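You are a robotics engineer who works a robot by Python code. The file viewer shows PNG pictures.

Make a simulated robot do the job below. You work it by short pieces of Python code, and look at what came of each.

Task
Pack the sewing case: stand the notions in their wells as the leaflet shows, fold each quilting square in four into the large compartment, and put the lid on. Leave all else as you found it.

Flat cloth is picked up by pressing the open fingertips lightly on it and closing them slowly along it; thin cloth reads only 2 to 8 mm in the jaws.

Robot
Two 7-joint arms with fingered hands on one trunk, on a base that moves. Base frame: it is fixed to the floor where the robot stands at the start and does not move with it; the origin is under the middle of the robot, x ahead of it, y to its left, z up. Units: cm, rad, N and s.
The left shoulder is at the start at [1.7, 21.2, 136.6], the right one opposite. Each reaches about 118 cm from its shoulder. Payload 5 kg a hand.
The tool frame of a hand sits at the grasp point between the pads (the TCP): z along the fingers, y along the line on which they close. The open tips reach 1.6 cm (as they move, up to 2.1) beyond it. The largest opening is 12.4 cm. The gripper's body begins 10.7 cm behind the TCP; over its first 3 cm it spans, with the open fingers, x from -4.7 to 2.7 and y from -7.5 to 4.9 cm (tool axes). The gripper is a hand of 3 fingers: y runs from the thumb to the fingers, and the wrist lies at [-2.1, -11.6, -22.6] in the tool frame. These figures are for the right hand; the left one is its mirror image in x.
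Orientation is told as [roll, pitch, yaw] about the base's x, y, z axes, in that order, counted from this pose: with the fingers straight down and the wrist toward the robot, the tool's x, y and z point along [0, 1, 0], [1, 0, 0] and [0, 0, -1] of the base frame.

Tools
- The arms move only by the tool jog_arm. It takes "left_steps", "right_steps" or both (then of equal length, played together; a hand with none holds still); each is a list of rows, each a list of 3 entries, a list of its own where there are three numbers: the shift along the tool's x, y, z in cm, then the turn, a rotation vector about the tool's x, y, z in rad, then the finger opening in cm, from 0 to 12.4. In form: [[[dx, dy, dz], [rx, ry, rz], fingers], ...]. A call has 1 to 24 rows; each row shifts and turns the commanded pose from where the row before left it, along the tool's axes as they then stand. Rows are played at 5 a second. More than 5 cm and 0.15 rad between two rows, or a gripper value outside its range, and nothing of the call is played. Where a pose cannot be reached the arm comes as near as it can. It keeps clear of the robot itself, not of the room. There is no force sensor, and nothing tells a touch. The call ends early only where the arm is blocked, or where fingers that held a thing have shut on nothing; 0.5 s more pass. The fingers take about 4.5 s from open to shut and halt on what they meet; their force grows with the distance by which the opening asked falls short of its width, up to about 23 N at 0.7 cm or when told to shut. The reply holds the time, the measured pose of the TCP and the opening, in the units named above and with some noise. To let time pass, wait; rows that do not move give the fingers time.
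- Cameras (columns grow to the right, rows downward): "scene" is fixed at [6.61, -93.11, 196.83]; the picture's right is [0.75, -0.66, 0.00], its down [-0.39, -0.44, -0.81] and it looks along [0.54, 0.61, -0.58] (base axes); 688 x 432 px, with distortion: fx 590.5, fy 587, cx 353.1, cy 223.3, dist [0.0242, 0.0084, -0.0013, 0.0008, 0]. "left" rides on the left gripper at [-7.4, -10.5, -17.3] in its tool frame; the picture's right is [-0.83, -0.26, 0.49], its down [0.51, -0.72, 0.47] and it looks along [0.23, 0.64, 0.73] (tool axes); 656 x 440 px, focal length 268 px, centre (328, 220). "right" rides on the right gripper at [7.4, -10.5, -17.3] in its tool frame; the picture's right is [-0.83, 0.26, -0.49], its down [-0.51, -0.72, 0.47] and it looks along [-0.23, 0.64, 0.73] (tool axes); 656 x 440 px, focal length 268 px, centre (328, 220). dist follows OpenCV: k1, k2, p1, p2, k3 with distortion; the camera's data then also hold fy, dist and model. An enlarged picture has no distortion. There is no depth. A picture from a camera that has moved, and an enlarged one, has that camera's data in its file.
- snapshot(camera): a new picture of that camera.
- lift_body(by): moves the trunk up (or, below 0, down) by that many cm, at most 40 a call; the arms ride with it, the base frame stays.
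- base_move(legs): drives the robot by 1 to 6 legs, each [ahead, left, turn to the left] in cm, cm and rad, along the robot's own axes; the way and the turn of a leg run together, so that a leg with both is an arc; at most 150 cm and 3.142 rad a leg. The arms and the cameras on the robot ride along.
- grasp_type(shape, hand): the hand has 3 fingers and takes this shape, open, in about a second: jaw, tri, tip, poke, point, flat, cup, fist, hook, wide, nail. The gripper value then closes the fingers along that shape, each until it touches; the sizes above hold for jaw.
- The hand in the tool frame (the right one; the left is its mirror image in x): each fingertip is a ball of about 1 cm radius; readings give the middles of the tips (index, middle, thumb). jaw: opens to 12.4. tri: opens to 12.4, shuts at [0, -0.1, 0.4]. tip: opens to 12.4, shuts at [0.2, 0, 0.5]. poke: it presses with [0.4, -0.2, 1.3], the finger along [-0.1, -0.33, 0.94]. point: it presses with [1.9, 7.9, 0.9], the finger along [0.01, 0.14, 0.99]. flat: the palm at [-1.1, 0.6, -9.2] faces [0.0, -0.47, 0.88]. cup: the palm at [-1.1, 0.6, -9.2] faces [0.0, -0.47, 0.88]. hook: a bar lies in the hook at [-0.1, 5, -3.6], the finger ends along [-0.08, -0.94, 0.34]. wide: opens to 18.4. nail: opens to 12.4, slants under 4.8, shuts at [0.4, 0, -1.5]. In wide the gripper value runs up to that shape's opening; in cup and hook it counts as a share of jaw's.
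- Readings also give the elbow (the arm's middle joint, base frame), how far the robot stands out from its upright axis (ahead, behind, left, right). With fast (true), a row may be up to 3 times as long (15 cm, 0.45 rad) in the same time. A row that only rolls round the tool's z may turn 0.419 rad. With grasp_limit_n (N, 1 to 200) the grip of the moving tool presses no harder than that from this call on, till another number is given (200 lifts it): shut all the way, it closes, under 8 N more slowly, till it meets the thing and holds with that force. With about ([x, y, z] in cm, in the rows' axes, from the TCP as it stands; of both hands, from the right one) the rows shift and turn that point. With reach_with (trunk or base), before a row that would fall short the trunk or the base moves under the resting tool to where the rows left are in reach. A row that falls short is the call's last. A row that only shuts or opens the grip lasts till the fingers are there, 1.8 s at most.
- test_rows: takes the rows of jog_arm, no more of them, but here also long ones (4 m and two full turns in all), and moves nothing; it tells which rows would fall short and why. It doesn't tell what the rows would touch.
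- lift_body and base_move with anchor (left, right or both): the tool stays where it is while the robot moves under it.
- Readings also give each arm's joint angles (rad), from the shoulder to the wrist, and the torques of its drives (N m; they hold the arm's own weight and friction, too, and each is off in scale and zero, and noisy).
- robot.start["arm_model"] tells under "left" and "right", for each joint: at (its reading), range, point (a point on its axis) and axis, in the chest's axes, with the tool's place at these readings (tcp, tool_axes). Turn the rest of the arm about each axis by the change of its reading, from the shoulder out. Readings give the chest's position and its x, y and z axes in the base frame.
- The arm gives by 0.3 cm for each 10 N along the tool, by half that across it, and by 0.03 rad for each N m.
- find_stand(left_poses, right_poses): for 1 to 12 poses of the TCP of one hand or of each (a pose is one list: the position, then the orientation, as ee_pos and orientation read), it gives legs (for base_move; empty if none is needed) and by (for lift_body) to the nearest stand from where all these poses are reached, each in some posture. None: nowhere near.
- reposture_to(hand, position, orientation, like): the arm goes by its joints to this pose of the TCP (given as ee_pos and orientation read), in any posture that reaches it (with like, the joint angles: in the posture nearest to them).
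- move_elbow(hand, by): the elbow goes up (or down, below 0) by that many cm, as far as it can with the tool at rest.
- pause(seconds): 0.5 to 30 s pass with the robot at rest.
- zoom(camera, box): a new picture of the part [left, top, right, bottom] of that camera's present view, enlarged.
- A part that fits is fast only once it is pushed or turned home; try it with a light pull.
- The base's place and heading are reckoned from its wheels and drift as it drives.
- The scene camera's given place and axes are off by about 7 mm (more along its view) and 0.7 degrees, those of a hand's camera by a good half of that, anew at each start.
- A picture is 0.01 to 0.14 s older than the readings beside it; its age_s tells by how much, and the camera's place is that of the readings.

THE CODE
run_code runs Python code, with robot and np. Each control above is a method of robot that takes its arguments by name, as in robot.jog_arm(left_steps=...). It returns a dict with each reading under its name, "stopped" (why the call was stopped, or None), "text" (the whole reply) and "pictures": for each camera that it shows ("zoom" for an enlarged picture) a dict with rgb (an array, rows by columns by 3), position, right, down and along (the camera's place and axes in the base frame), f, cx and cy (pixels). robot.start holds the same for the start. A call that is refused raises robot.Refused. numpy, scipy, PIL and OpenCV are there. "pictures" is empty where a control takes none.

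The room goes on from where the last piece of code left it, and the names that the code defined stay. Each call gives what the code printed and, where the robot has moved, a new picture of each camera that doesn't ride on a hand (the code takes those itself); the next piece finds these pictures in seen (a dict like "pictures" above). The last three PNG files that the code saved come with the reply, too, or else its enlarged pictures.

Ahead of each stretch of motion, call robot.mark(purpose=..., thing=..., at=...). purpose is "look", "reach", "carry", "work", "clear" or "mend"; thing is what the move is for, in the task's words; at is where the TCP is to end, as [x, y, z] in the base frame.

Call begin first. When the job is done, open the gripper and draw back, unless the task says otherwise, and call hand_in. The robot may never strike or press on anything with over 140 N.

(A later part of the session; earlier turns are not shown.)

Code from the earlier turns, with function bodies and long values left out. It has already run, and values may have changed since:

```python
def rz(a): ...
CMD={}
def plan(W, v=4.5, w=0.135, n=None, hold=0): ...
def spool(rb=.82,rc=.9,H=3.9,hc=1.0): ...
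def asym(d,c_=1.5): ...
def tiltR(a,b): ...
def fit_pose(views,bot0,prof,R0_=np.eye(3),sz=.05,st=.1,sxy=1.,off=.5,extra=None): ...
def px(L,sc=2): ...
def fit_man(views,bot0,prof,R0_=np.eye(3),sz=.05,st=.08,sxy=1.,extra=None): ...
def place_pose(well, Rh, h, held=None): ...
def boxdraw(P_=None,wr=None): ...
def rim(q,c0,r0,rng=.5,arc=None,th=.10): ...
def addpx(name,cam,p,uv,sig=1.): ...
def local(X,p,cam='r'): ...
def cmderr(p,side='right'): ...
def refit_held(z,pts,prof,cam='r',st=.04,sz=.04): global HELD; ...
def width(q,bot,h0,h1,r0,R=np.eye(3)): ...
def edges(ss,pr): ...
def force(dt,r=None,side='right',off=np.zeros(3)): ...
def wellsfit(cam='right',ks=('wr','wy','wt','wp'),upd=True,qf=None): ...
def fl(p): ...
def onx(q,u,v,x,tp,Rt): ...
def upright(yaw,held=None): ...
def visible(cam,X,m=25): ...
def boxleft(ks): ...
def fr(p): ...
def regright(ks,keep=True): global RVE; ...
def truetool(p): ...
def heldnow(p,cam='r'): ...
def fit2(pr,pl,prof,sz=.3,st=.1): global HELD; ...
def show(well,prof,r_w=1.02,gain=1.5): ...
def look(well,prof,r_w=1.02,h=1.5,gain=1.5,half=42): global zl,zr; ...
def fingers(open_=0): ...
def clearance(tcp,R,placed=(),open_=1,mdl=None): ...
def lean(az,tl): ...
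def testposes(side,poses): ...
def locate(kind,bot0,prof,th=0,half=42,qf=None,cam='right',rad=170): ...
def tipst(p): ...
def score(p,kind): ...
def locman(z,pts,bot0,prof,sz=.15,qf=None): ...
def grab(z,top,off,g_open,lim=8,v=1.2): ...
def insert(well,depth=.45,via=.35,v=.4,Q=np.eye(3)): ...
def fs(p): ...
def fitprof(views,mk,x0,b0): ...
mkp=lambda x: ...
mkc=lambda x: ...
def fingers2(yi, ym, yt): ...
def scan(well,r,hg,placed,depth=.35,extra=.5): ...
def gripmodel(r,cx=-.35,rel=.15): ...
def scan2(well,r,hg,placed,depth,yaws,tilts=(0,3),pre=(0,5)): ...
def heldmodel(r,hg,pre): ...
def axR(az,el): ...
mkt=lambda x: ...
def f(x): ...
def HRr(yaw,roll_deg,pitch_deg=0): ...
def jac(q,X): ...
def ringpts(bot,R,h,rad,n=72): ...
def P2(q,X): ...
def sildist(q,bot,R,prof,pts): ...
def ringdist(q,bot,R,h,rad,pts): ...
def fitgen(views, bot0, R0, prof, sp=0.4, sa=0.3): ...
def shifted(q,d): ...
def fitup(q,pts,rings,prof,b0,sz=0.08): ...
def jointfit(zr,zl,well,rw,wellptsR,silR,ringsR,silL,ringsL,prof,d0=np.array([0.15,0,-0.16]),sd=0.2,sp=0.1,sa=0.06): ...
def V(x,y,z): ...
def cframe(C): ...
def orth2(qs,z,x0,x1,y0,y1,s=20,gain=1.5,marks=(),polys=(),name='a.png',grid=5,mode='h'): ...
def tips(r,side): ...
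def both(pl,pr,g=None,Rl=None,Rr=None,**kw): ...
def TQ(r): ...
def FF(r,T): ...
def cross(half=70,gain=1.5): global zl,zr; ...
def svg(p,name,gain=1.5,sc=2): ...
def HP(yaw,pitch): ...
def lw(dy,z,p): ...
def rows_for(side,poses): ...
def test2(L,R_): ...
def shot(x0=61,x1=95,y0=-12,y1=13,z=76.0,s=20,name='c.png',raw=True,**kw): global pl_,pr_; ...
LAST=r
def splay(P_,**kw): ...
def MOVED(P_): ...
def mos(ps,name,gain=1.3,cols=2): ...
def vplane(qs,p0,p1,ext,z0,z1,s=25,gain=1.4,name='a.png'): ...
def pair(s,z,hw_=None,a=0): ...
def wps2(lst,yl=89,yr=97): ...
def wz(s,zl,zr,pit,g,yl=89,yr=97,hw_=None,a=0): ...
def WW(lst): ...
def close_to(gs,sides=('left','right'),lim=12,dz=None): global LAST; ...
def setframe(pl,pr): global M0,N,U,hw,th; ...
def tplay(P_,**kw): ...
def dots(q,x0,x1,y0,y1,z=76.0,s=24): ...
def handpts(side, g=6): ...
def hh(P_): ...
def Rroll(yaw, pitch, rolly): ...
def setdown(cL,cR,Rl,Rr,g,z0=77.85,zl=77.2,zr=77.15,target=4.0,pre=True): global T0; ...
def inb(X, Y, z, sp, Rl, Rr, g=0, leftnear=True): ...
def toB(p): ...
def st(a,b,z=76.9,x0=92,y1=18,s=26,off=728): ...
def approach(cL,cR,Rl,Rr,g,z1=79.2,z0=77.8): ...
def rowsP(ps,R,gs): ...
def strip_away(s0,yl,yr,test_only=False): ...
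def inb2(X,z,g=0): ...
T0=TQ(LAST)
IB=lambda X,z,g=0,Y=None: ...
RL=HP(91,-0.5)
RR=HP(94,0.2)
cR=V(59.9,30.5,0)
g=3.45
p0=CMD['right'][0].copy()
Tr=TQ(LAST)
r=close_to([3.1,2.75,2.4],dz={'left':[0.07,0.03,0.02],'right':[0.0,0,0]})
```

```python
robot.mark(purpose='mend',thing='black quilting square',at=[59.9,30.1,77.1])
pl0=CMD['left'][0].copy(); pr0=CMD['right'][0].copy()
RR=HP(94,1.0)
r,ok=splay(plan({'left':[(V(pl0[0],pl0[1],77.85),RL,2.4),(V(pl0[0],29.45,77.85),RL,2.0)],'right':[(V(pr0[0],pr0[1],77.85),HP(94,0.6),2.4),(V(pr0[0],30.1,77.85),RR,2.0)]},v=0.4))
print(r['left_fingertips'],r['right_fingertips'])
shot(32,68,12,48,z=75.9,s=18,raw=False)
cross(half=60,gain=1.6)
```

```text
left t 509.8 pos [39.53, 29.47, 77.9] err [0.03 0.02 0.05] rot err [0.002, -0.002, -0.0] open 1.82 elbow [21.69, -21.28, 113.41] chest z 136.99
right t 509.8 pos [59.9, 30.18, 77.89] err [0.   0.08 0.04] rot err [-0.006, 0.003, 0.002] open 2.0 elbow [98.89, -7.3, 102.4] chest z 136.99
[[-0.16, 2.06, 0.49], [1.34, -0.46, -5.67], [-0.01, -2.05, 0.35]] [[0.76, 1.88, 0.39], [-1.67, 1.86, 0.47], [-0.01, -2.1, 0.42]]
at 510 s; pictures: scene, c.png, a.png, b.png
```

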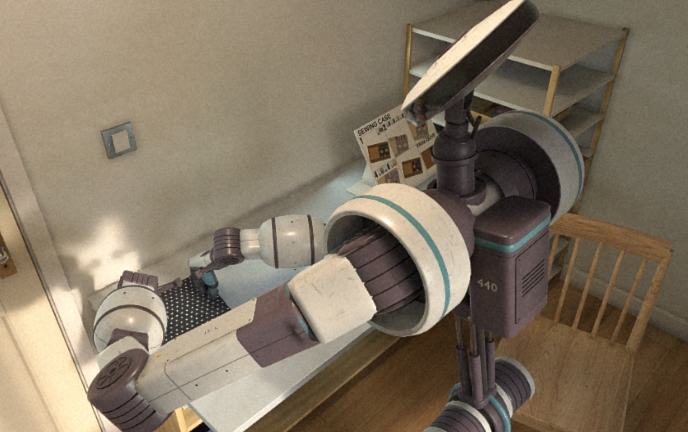

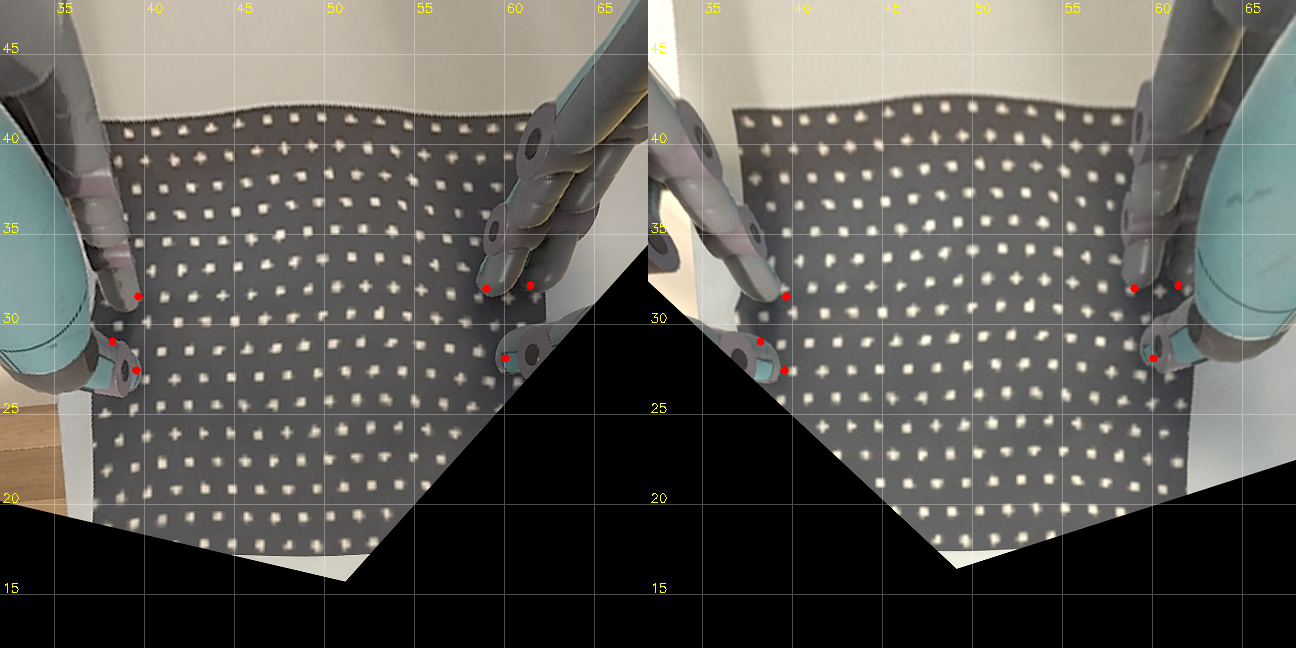

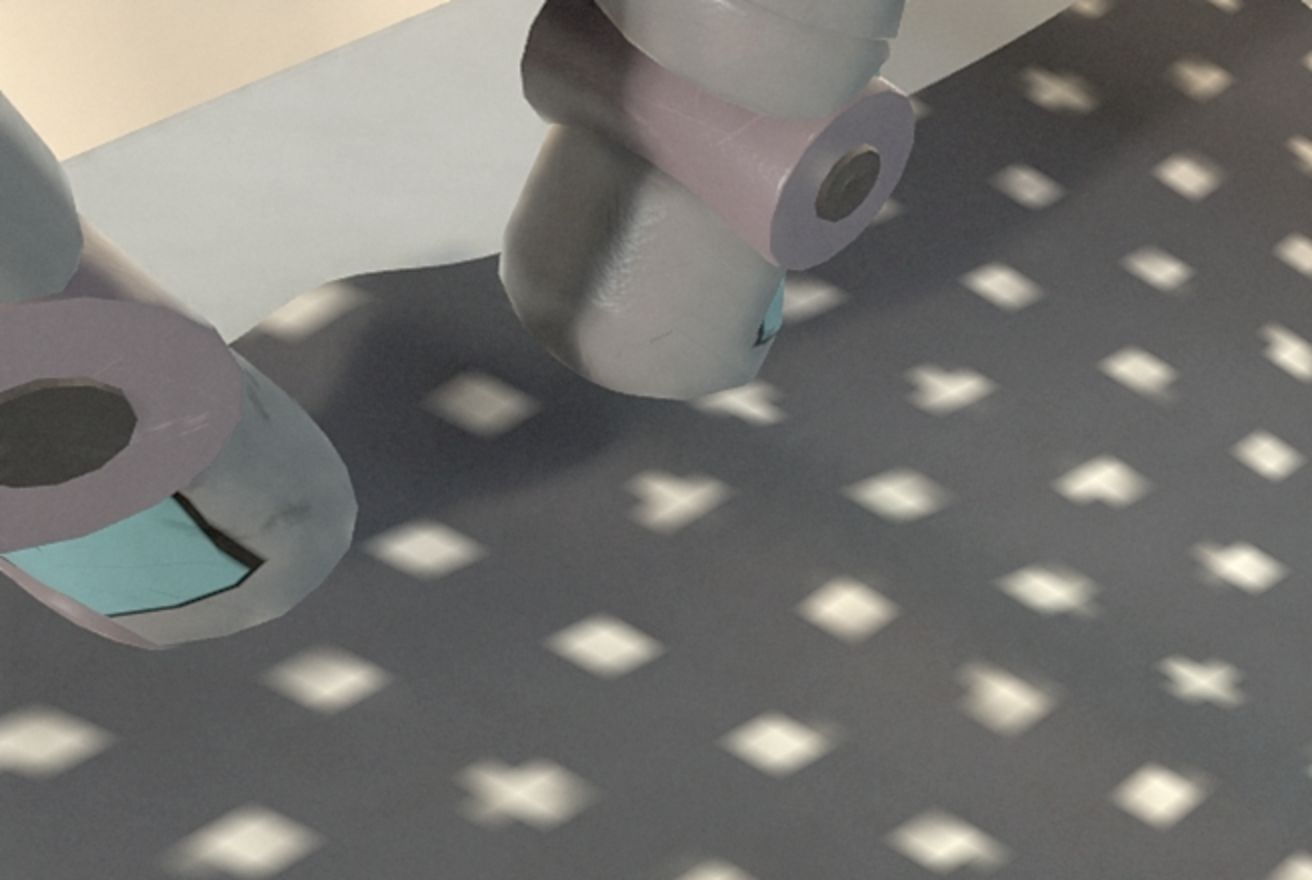

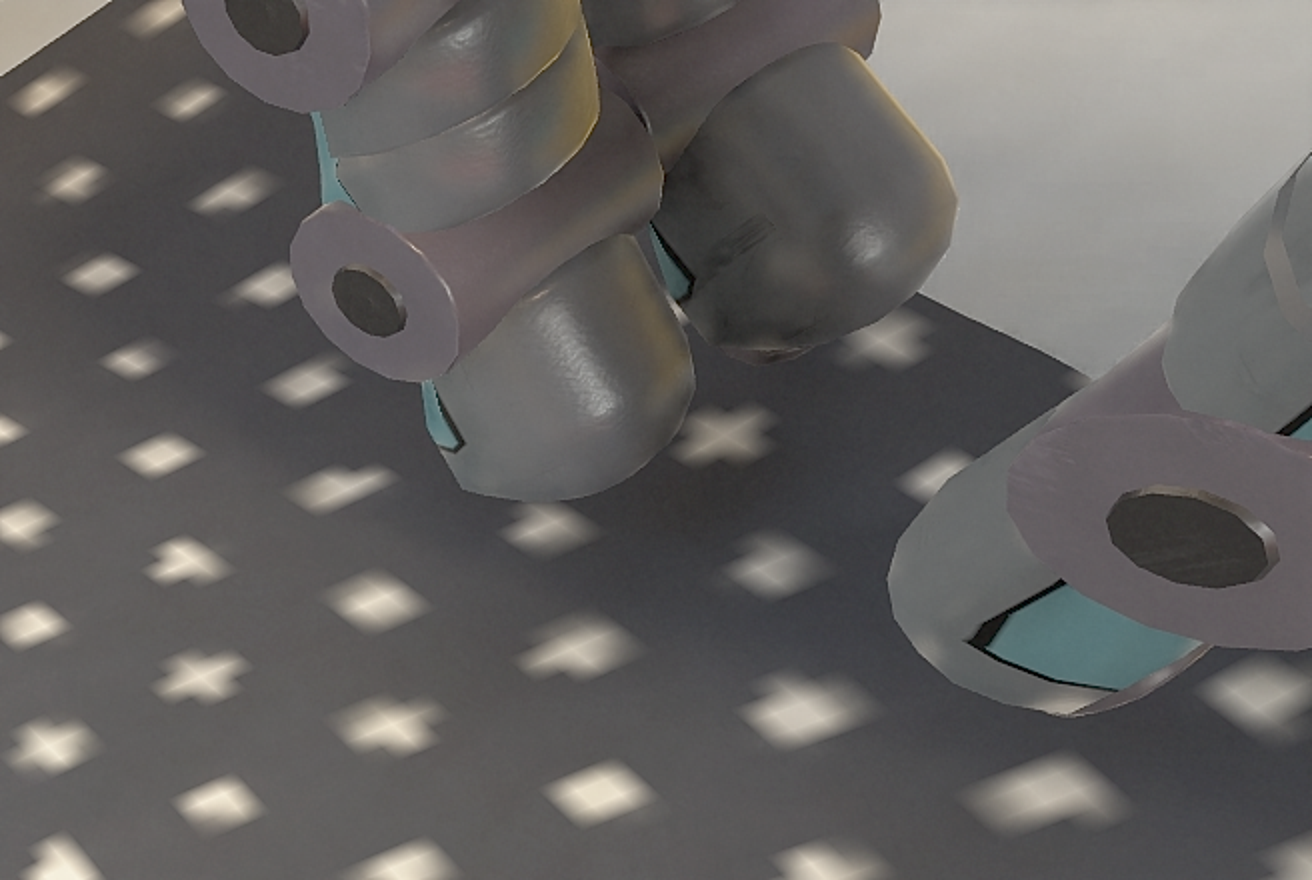

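```python
cL=V(39.5,29.1,0); cR=V(59.9,29.72,0); g=2.0
r,ok=splay(plan({'left':[(cL+V(0,0,77.7),RL,g)],'right':[(cR+V(0,0,77.7),RR,g)]},v=0.5))
T0=TQ(LAST)
r,ok=splay(plan({'left':[(cL+V(0,0,77.0),RL,g)],'right':[(cR+V(0,0,77.05),RR,g)]},v=0.35))
print(FF(r,T0),r['left_fingertips'],r['right_fingertips'])
robot.mark(purpose='work',thing='black quilting square',at=[59.9,29.7,77.1])
r=close_to([1.65,1.3],dz={'left':[0.02,0.02],'right':[0.02,0.02]})
print(FF(r,T0))
shot(32,68,12,48,z=75.9,s=18,raw=False)
cross(half=70,gain=1.6)
```

```text
left t 510.4 pos [39.44, 29.12, 77.74] err [-0.06  0.02  0.04] rot err [0.003, -0.002, -0.0] open 1.82 elbow [21.6, -21.59, 113.29] chest z 136.99
right t 510.4 pos [59.83, 29.81, 77.78] err [-0.07  0.09  0.08] rot err [-0.004, 0.003, 0.002] open 2.0 elbow [98.99, -7.49, 102.22] chest z 136.99
left t 511.2 pos [39.48, 29.1, 77.3] err [-0.02  0.    0.3 ] rot err [0.007, -0.002, 0.002] open 1.93 elbow [21.81, -21.6, 113.1] chest z 137.02
right t 511.2 pos [59.8, 29.75, 77.38] err [-0.1   0.03  0.33] rot err [-0.001, -0.0, 0.001] open 2.0 elbow [98.79, -7.61, 102.2] chest z 137.02
{'left': array([-1.1,  0.8,  5.6]), 'right': array([ 0.3, -1.8,  9. ])} [[-0.16, 2.06, 0.49], [1.34, -0.46, -5.67], [-0.01, -2.05, 0.35]] [[0.76, 1.88, 0.39], [-1.67, 1.86, 0.47], [0.0, -2.0, 0.27]]
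left t 512.3 open 1.15 [[-0.37, 0.79, 0.3], [1.15, -0.42, -6.55], [-0.15, -0.87, 0.09]] [39.51, 29.13, 77.08] None
right t 512.3 open 1.35 [[0.94, 1.21, 0.32], [-1.6, 1.35, 0.35], [0.02, -0.72, 0.09]] [59.83, 29.82, 77.13] None
{'left': array([ 0.2, -1.5,  3.1]), 'right': array([ 1.1, -1.9,  3.9])}
at 513 s; pictures: scene, c.png, a.png, b.png
```

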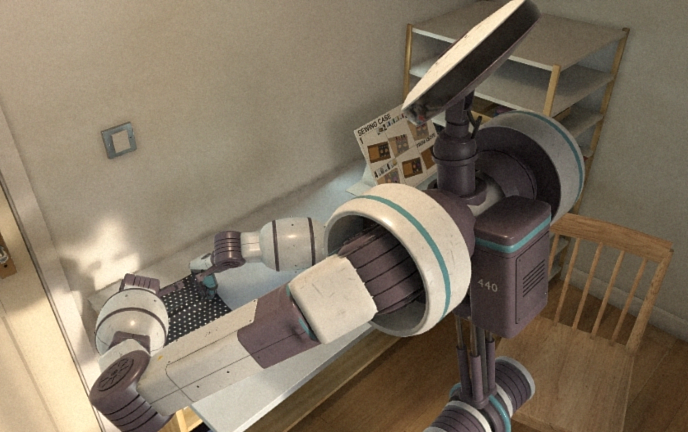

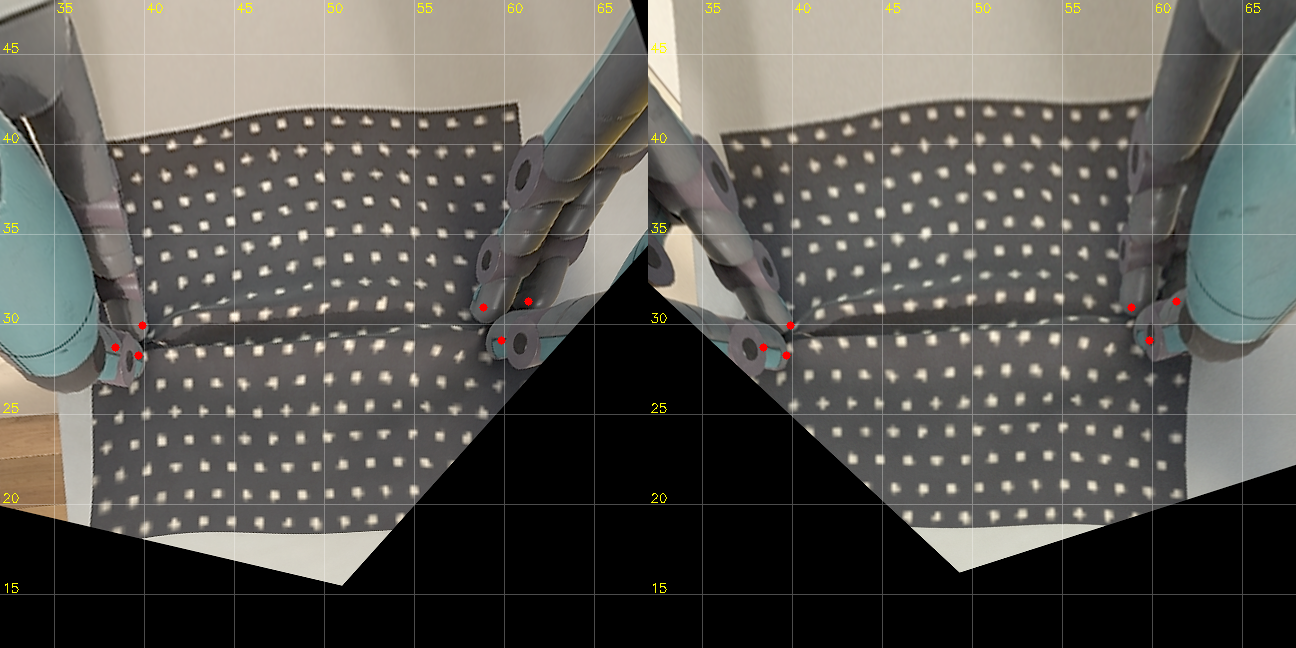

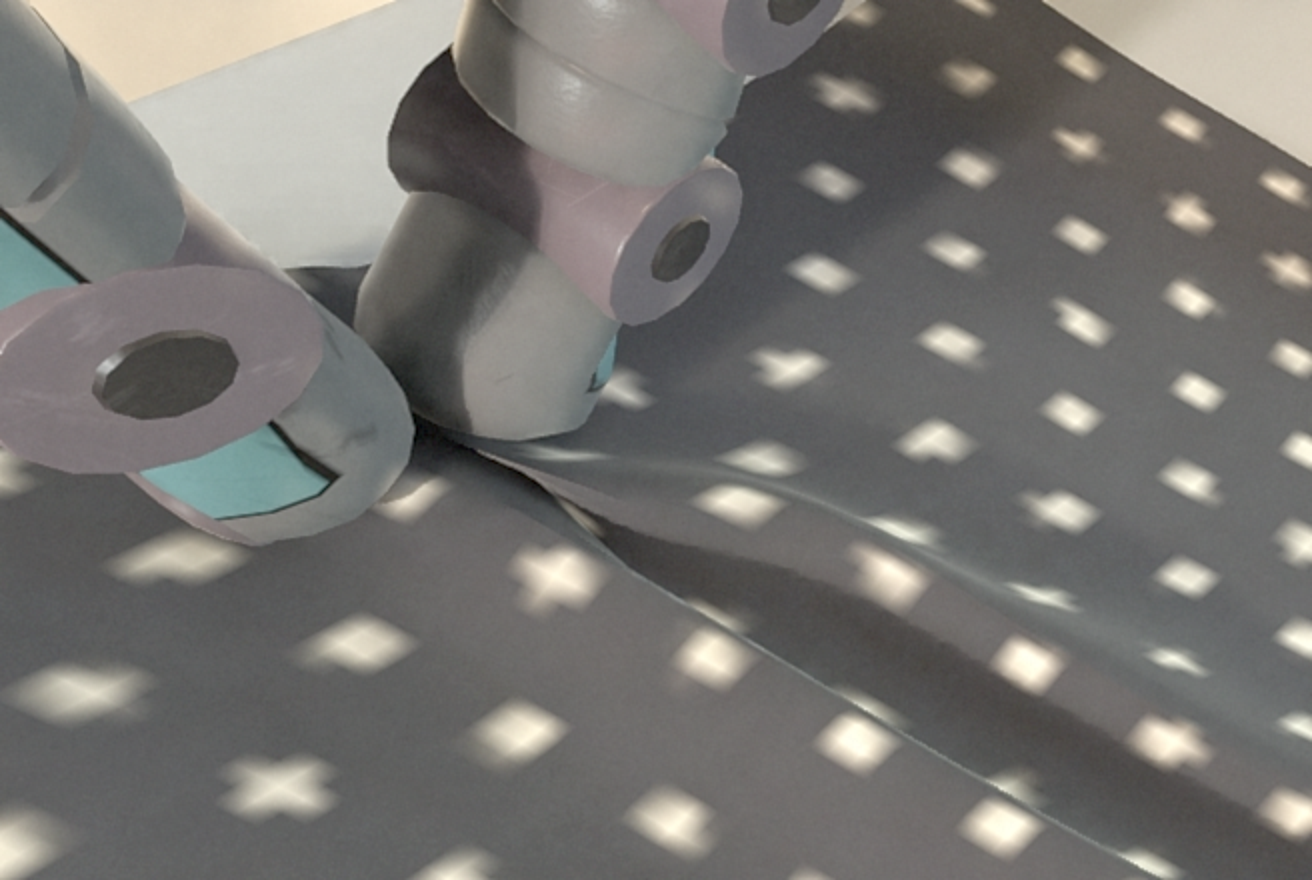

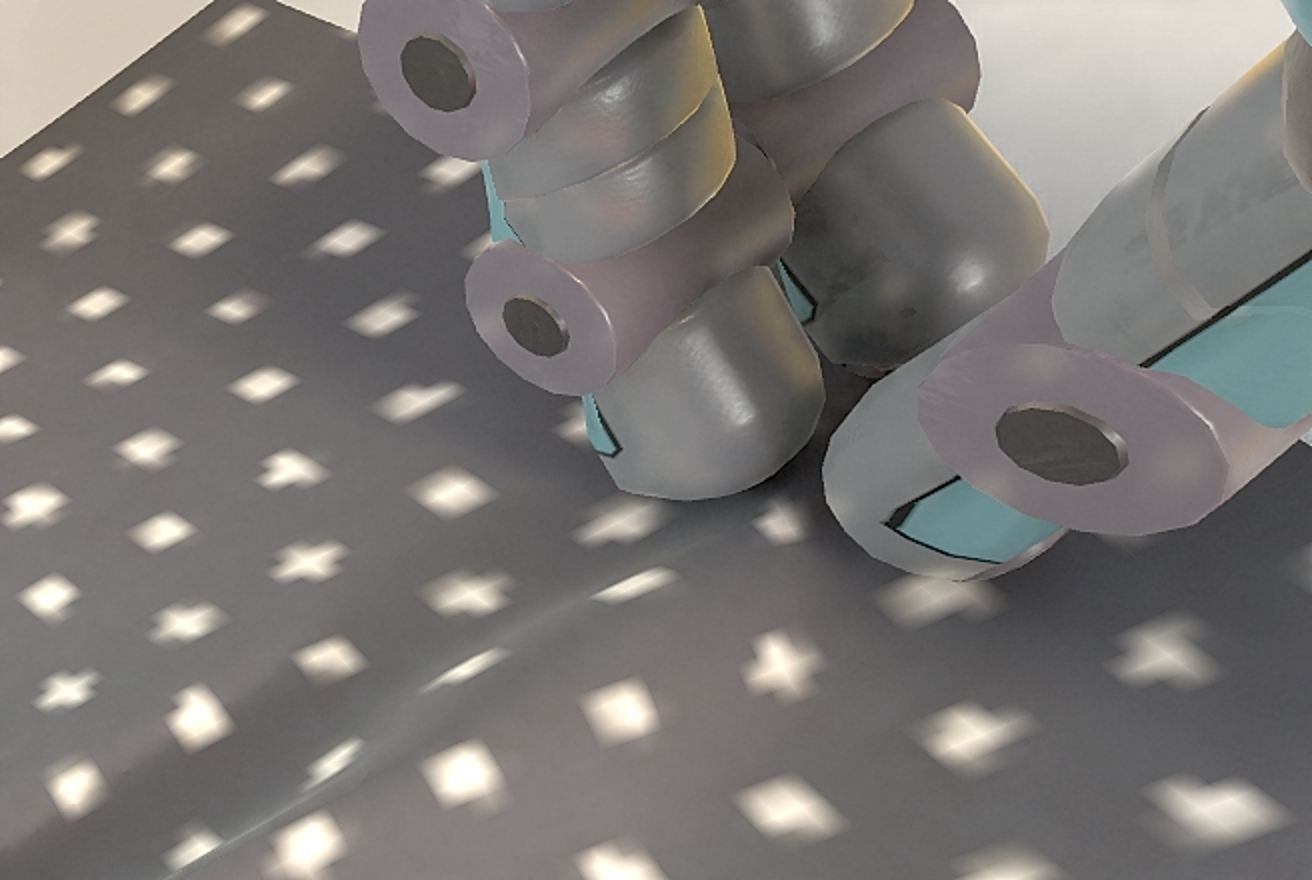

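```python
robot.mark(purpose='work',thing='black quilting square',at=[59.9,30.15,77.1])
pl0=CMD['left'][0].copy(); pr0=CMD['right'][0].copy()
cL=V(39.5,29.4,0); cR=V(59.9,30.15,0); g=7.0
RLa=HP(91,-0.6); RRa=HP(94,0.3)
P_=plan({'left':[(V(pl0[0],pl0[1],77.9),RL,1.3),(cL+V(0,0,78.1),RLa,g-1.0),(cL+V(0,0,77.75),RLa,g)],'right':[(V(pr0[0],pr0[1],77.9),RR,1.3),(cR+V(0,0,78.1),RRa,g-1.0),(cR+V(0,0,77.8),RRa,g)]},v=[0.45,0.06,0.2])
print(len(P_['left'][0]),P_['left'][2])
r,ok=splay(P_)
print(r['left_fingertips'],r['right_fingertips'])
shot(32,68,12,48,z=75.9,s=18,raw=True)
```

```text
13 [1.3  1.3  1.54 2.12 2.7  3.29 3.87 4.45 5.03 5.62 6.19 6.75 7.  ]
left t 516.3 pos [39.46, 29.5, 77.74] err [-0.04  0.1  -0.01] rot err [0.004, -0.002, -0.0] open 6.75 elbow [21.79, -21.37, 113.2] chest z 137.01
right t 516.3 pos [59.8, 30.21, 77.74] err [-0.1   0.06 -0.06] rot err [0.002, -0.003, 0.002] open 6.72 elbow [98.61, -7.29, 102.3] chest z 137.01
[[0.0, 4.35, 0.5], [1.21, -0.53, -5.73], [0.03, -4.58, 0.38]] [[0.89, 4.42, 0.48], [-1.63, 4.45, 0.48], [0.03, -4.51, 0.27]]
at 516 s; pictures: scene, a.png, b.png, c.png
```

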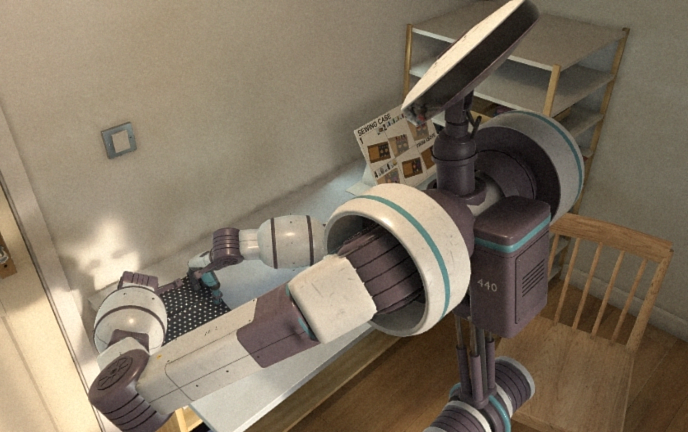

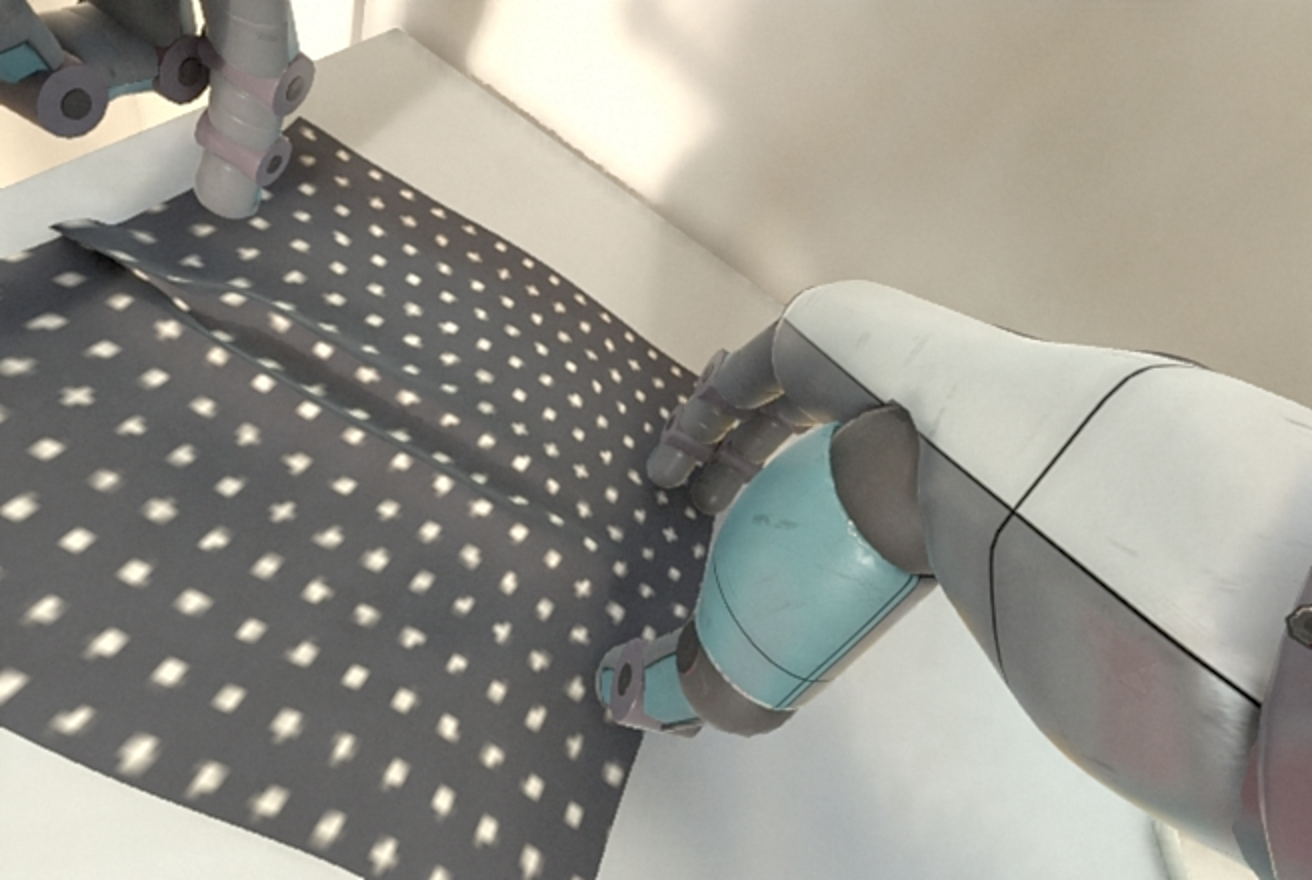

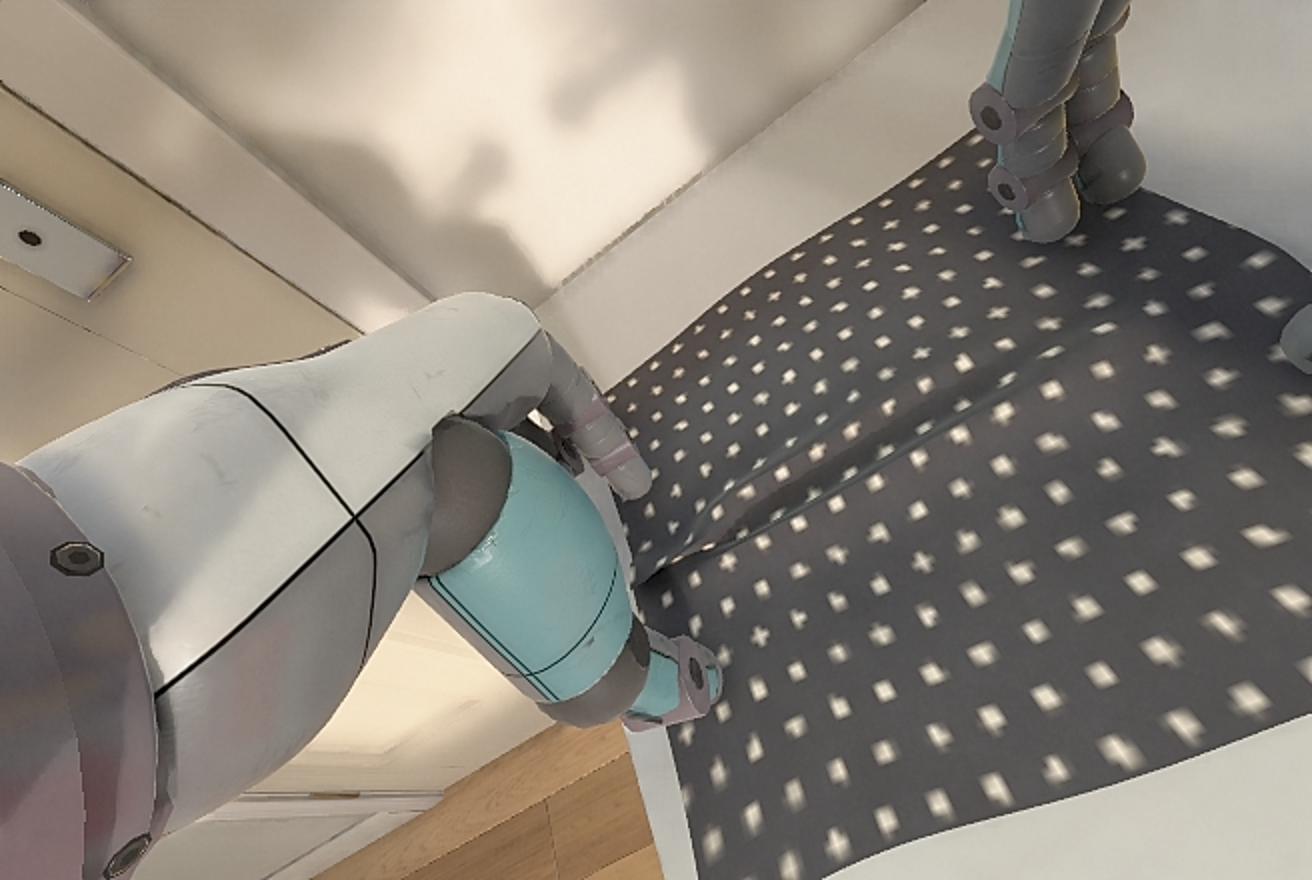

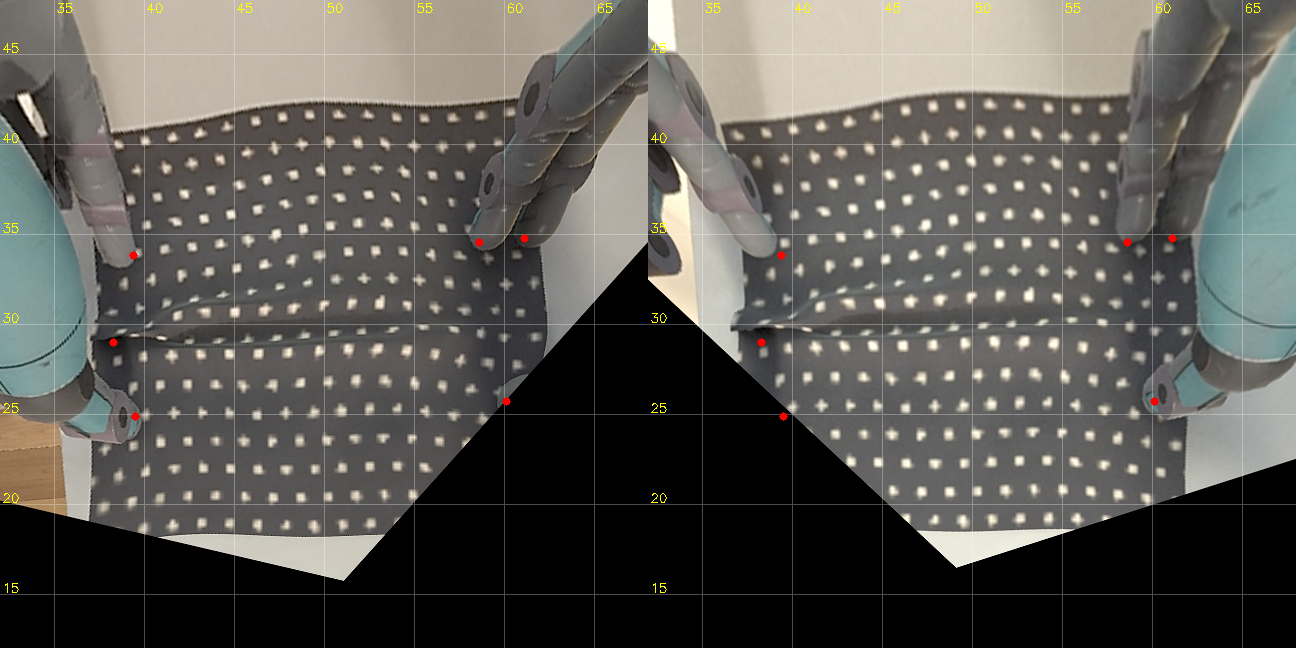

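```python
T0=TQ(LAST)
r,ok=splay(plan({'left':[(cL+V(0,0,77.08),RLa,g)],'right':[(cR+V(0,0,77.12),RRa,g)]},v=0.35))
print(FF(r,T0),r['left_fingertips'],r['right_fingertips'])
r=close_to([6.65,6.3,5.95,5.6,5.25,4.9],dz={'left':[0,0,0,0,0,0],'right':[0,0,0,0,0,0]})
print(FF(r,T0))
shot(32,68,12,48,z=75.9,s=18,raw=True)
```

```text
left t 517.2 pos [39.47, 29.44, 77.23] err [-0.03  0.04  0.15] rot err [0.008, -0.002, -0.0] open 6.75 elbow [21.91, -21.2, 113.3] chest z 137.02
right t 517.2 pos [59.81, 30.17, 77.33] err [-0.09  0.02  0.21] rot err [-0.0, -0.002, 0.0] open 6.75 elbow [98.61, -7.19, 102.51] chest z 137.02
{'left': array([0. , 0.6, 2.3]), 'right': array([-0.4,  3.1,  1.8])} [[0.0, 4.35, 0.5], [1.21, -0.53, -5.73], [0.03, -4.58, 0.38]] [[0.89, 4.42, 0.48], [-1.59, 4.45, 0.55], [0.03, -4.51, 0.27]]
left t 521.7 open 5.15 [[-0.01, 3.53, 0.43], [1.31, -0.45, -5.7], [0.0, -3.73, 0.44]] [39.51, 29.36, 77.24] None
right t 521.7 open 3.85 [[0.8, 2.64, 0.58], [-1.52, 2.87, 0.42], [0.02, -2.75, 0.25]] [59.78, 30.18, 77.32] None
{'left': array([ 0.5, -1. ,  3.6]), 'right': array([-0.2,  0.3,  4.6])}
at 522 s; pictures: scene, a.png, b.png, c.png
```

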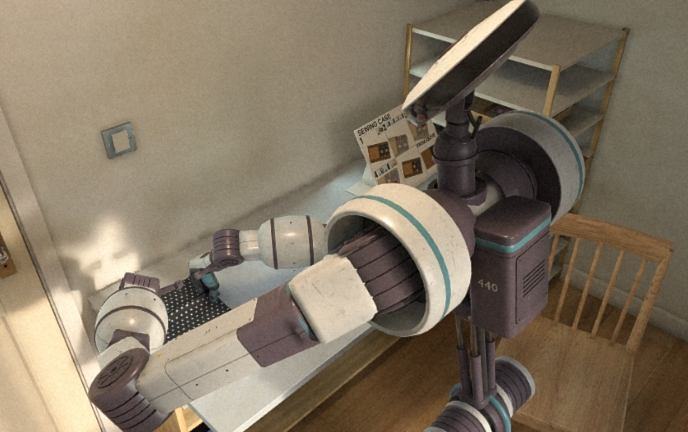

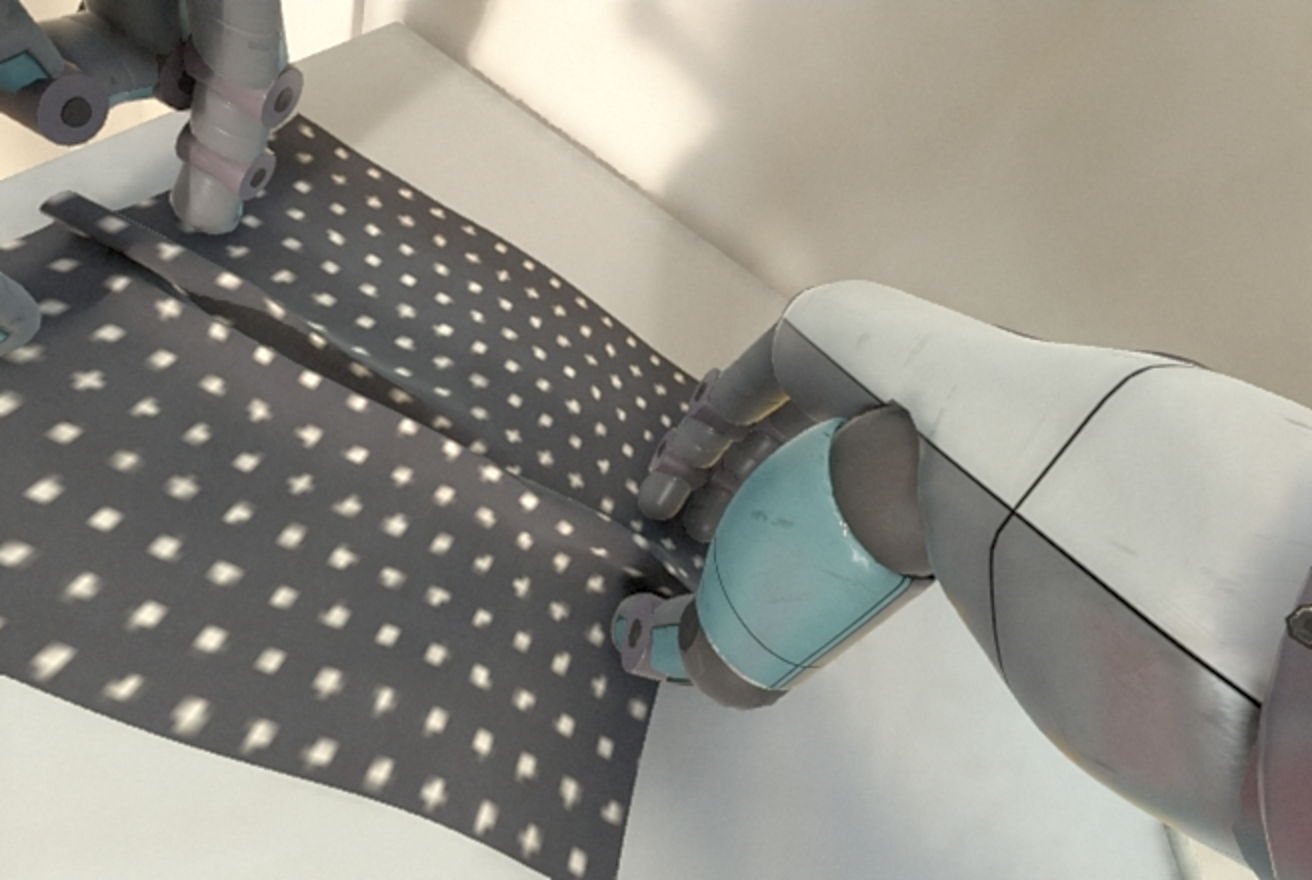

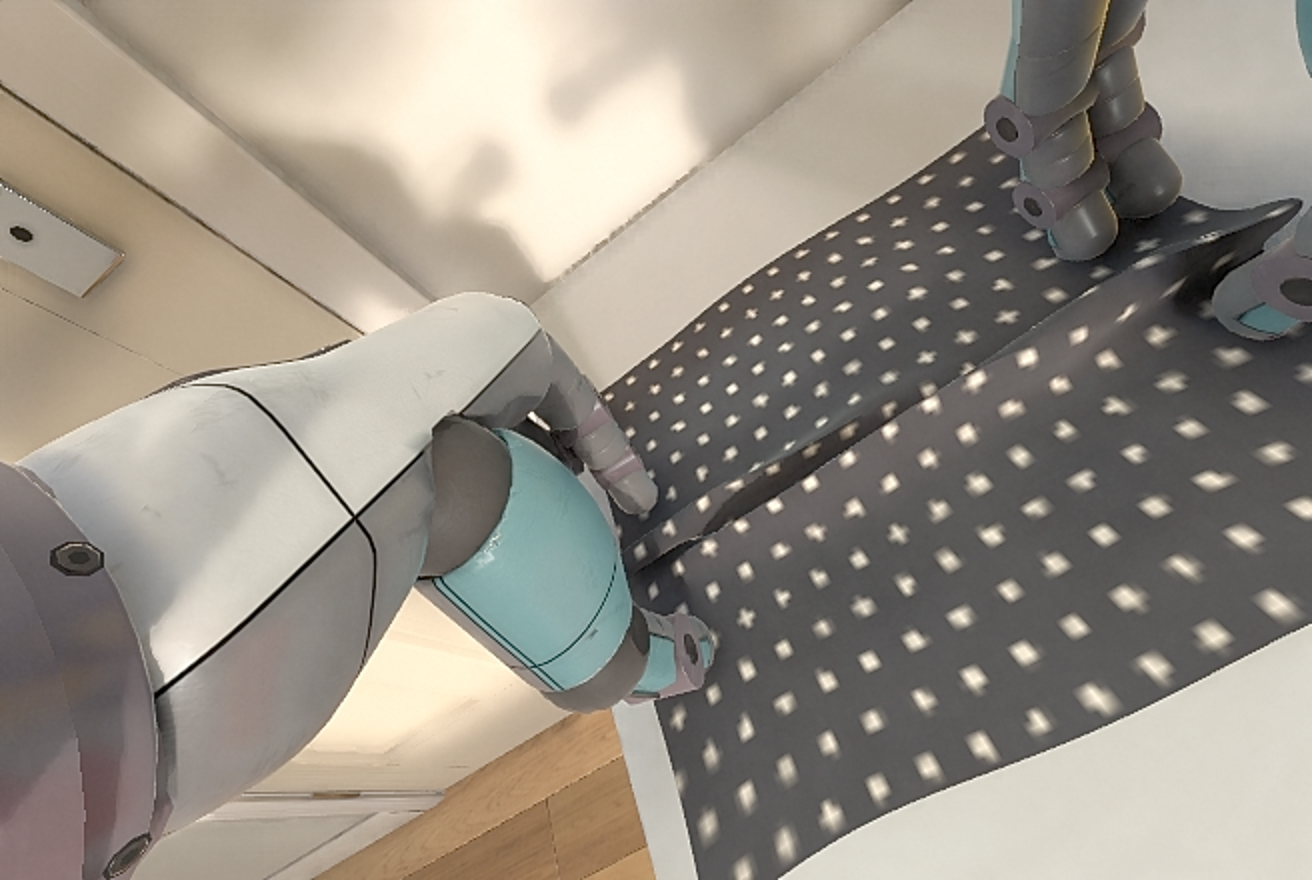

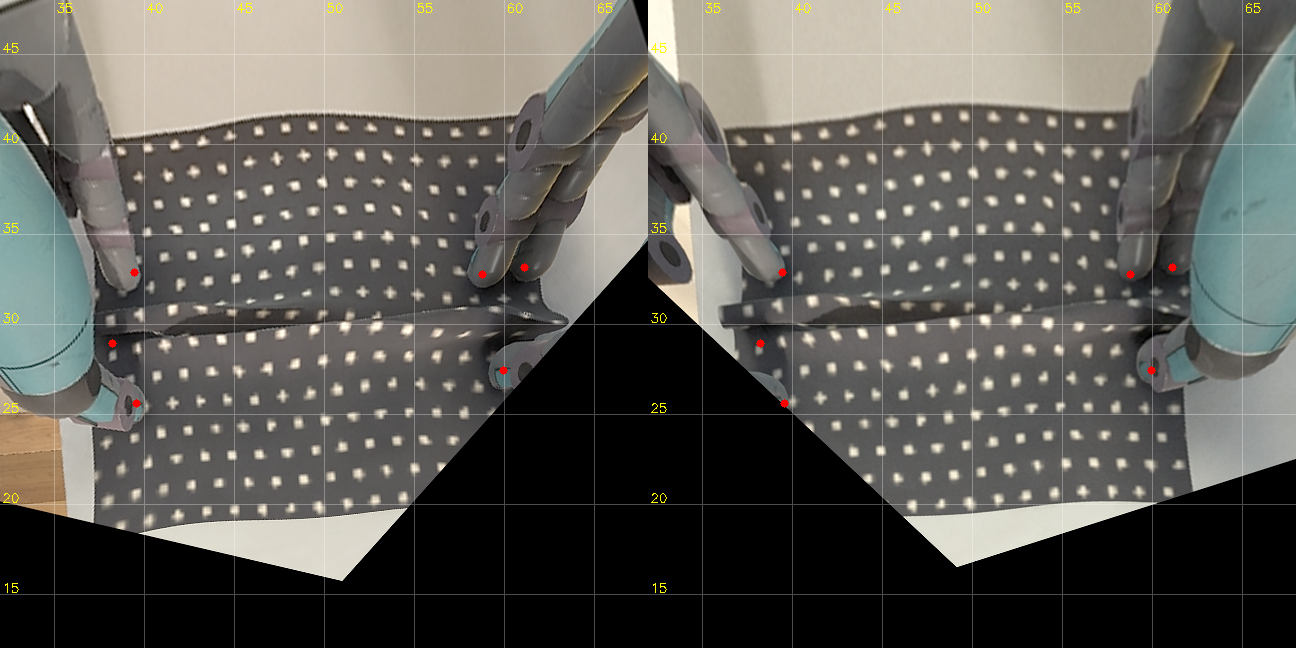

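```python
r=close_to([4.55,4.2,3.85,3.5,3.15,2.8,2.45,2.1,1.75],dz={'left':[0.05,0.03,0.02,0.02,0.02,0.02,0.02,0,0],'right':[0.03,0.03,0.03,0.03,0.02,0.02,0,0,0]})
print(FF(r,T0))
shot(32,68,12,48,z=75.9,s=18,raw=False)
cross(half=70,gain=1.6)
```

```text
left t 526.0 open 1.8 [[-0.28, 1.46, 0.35], [1.16, -0.45, -6.02], [0.01, -1.59, 0.3]] [39.48, 29.45, 77.21] None
right t 526.0 open 1.7 [[0.84, 1.31, 0.27], [-1.48, 1.59, 0.4], [0.04, -0.76, 0.07]] [59.81, 30.22, 77.17] None
{'left': array([ 0. , -0.5,  5.1]), 'right': array([ 0.1, -0.4,  4.6])}
at 526 s; pictures: scene, c.png, a.png, b.png
```

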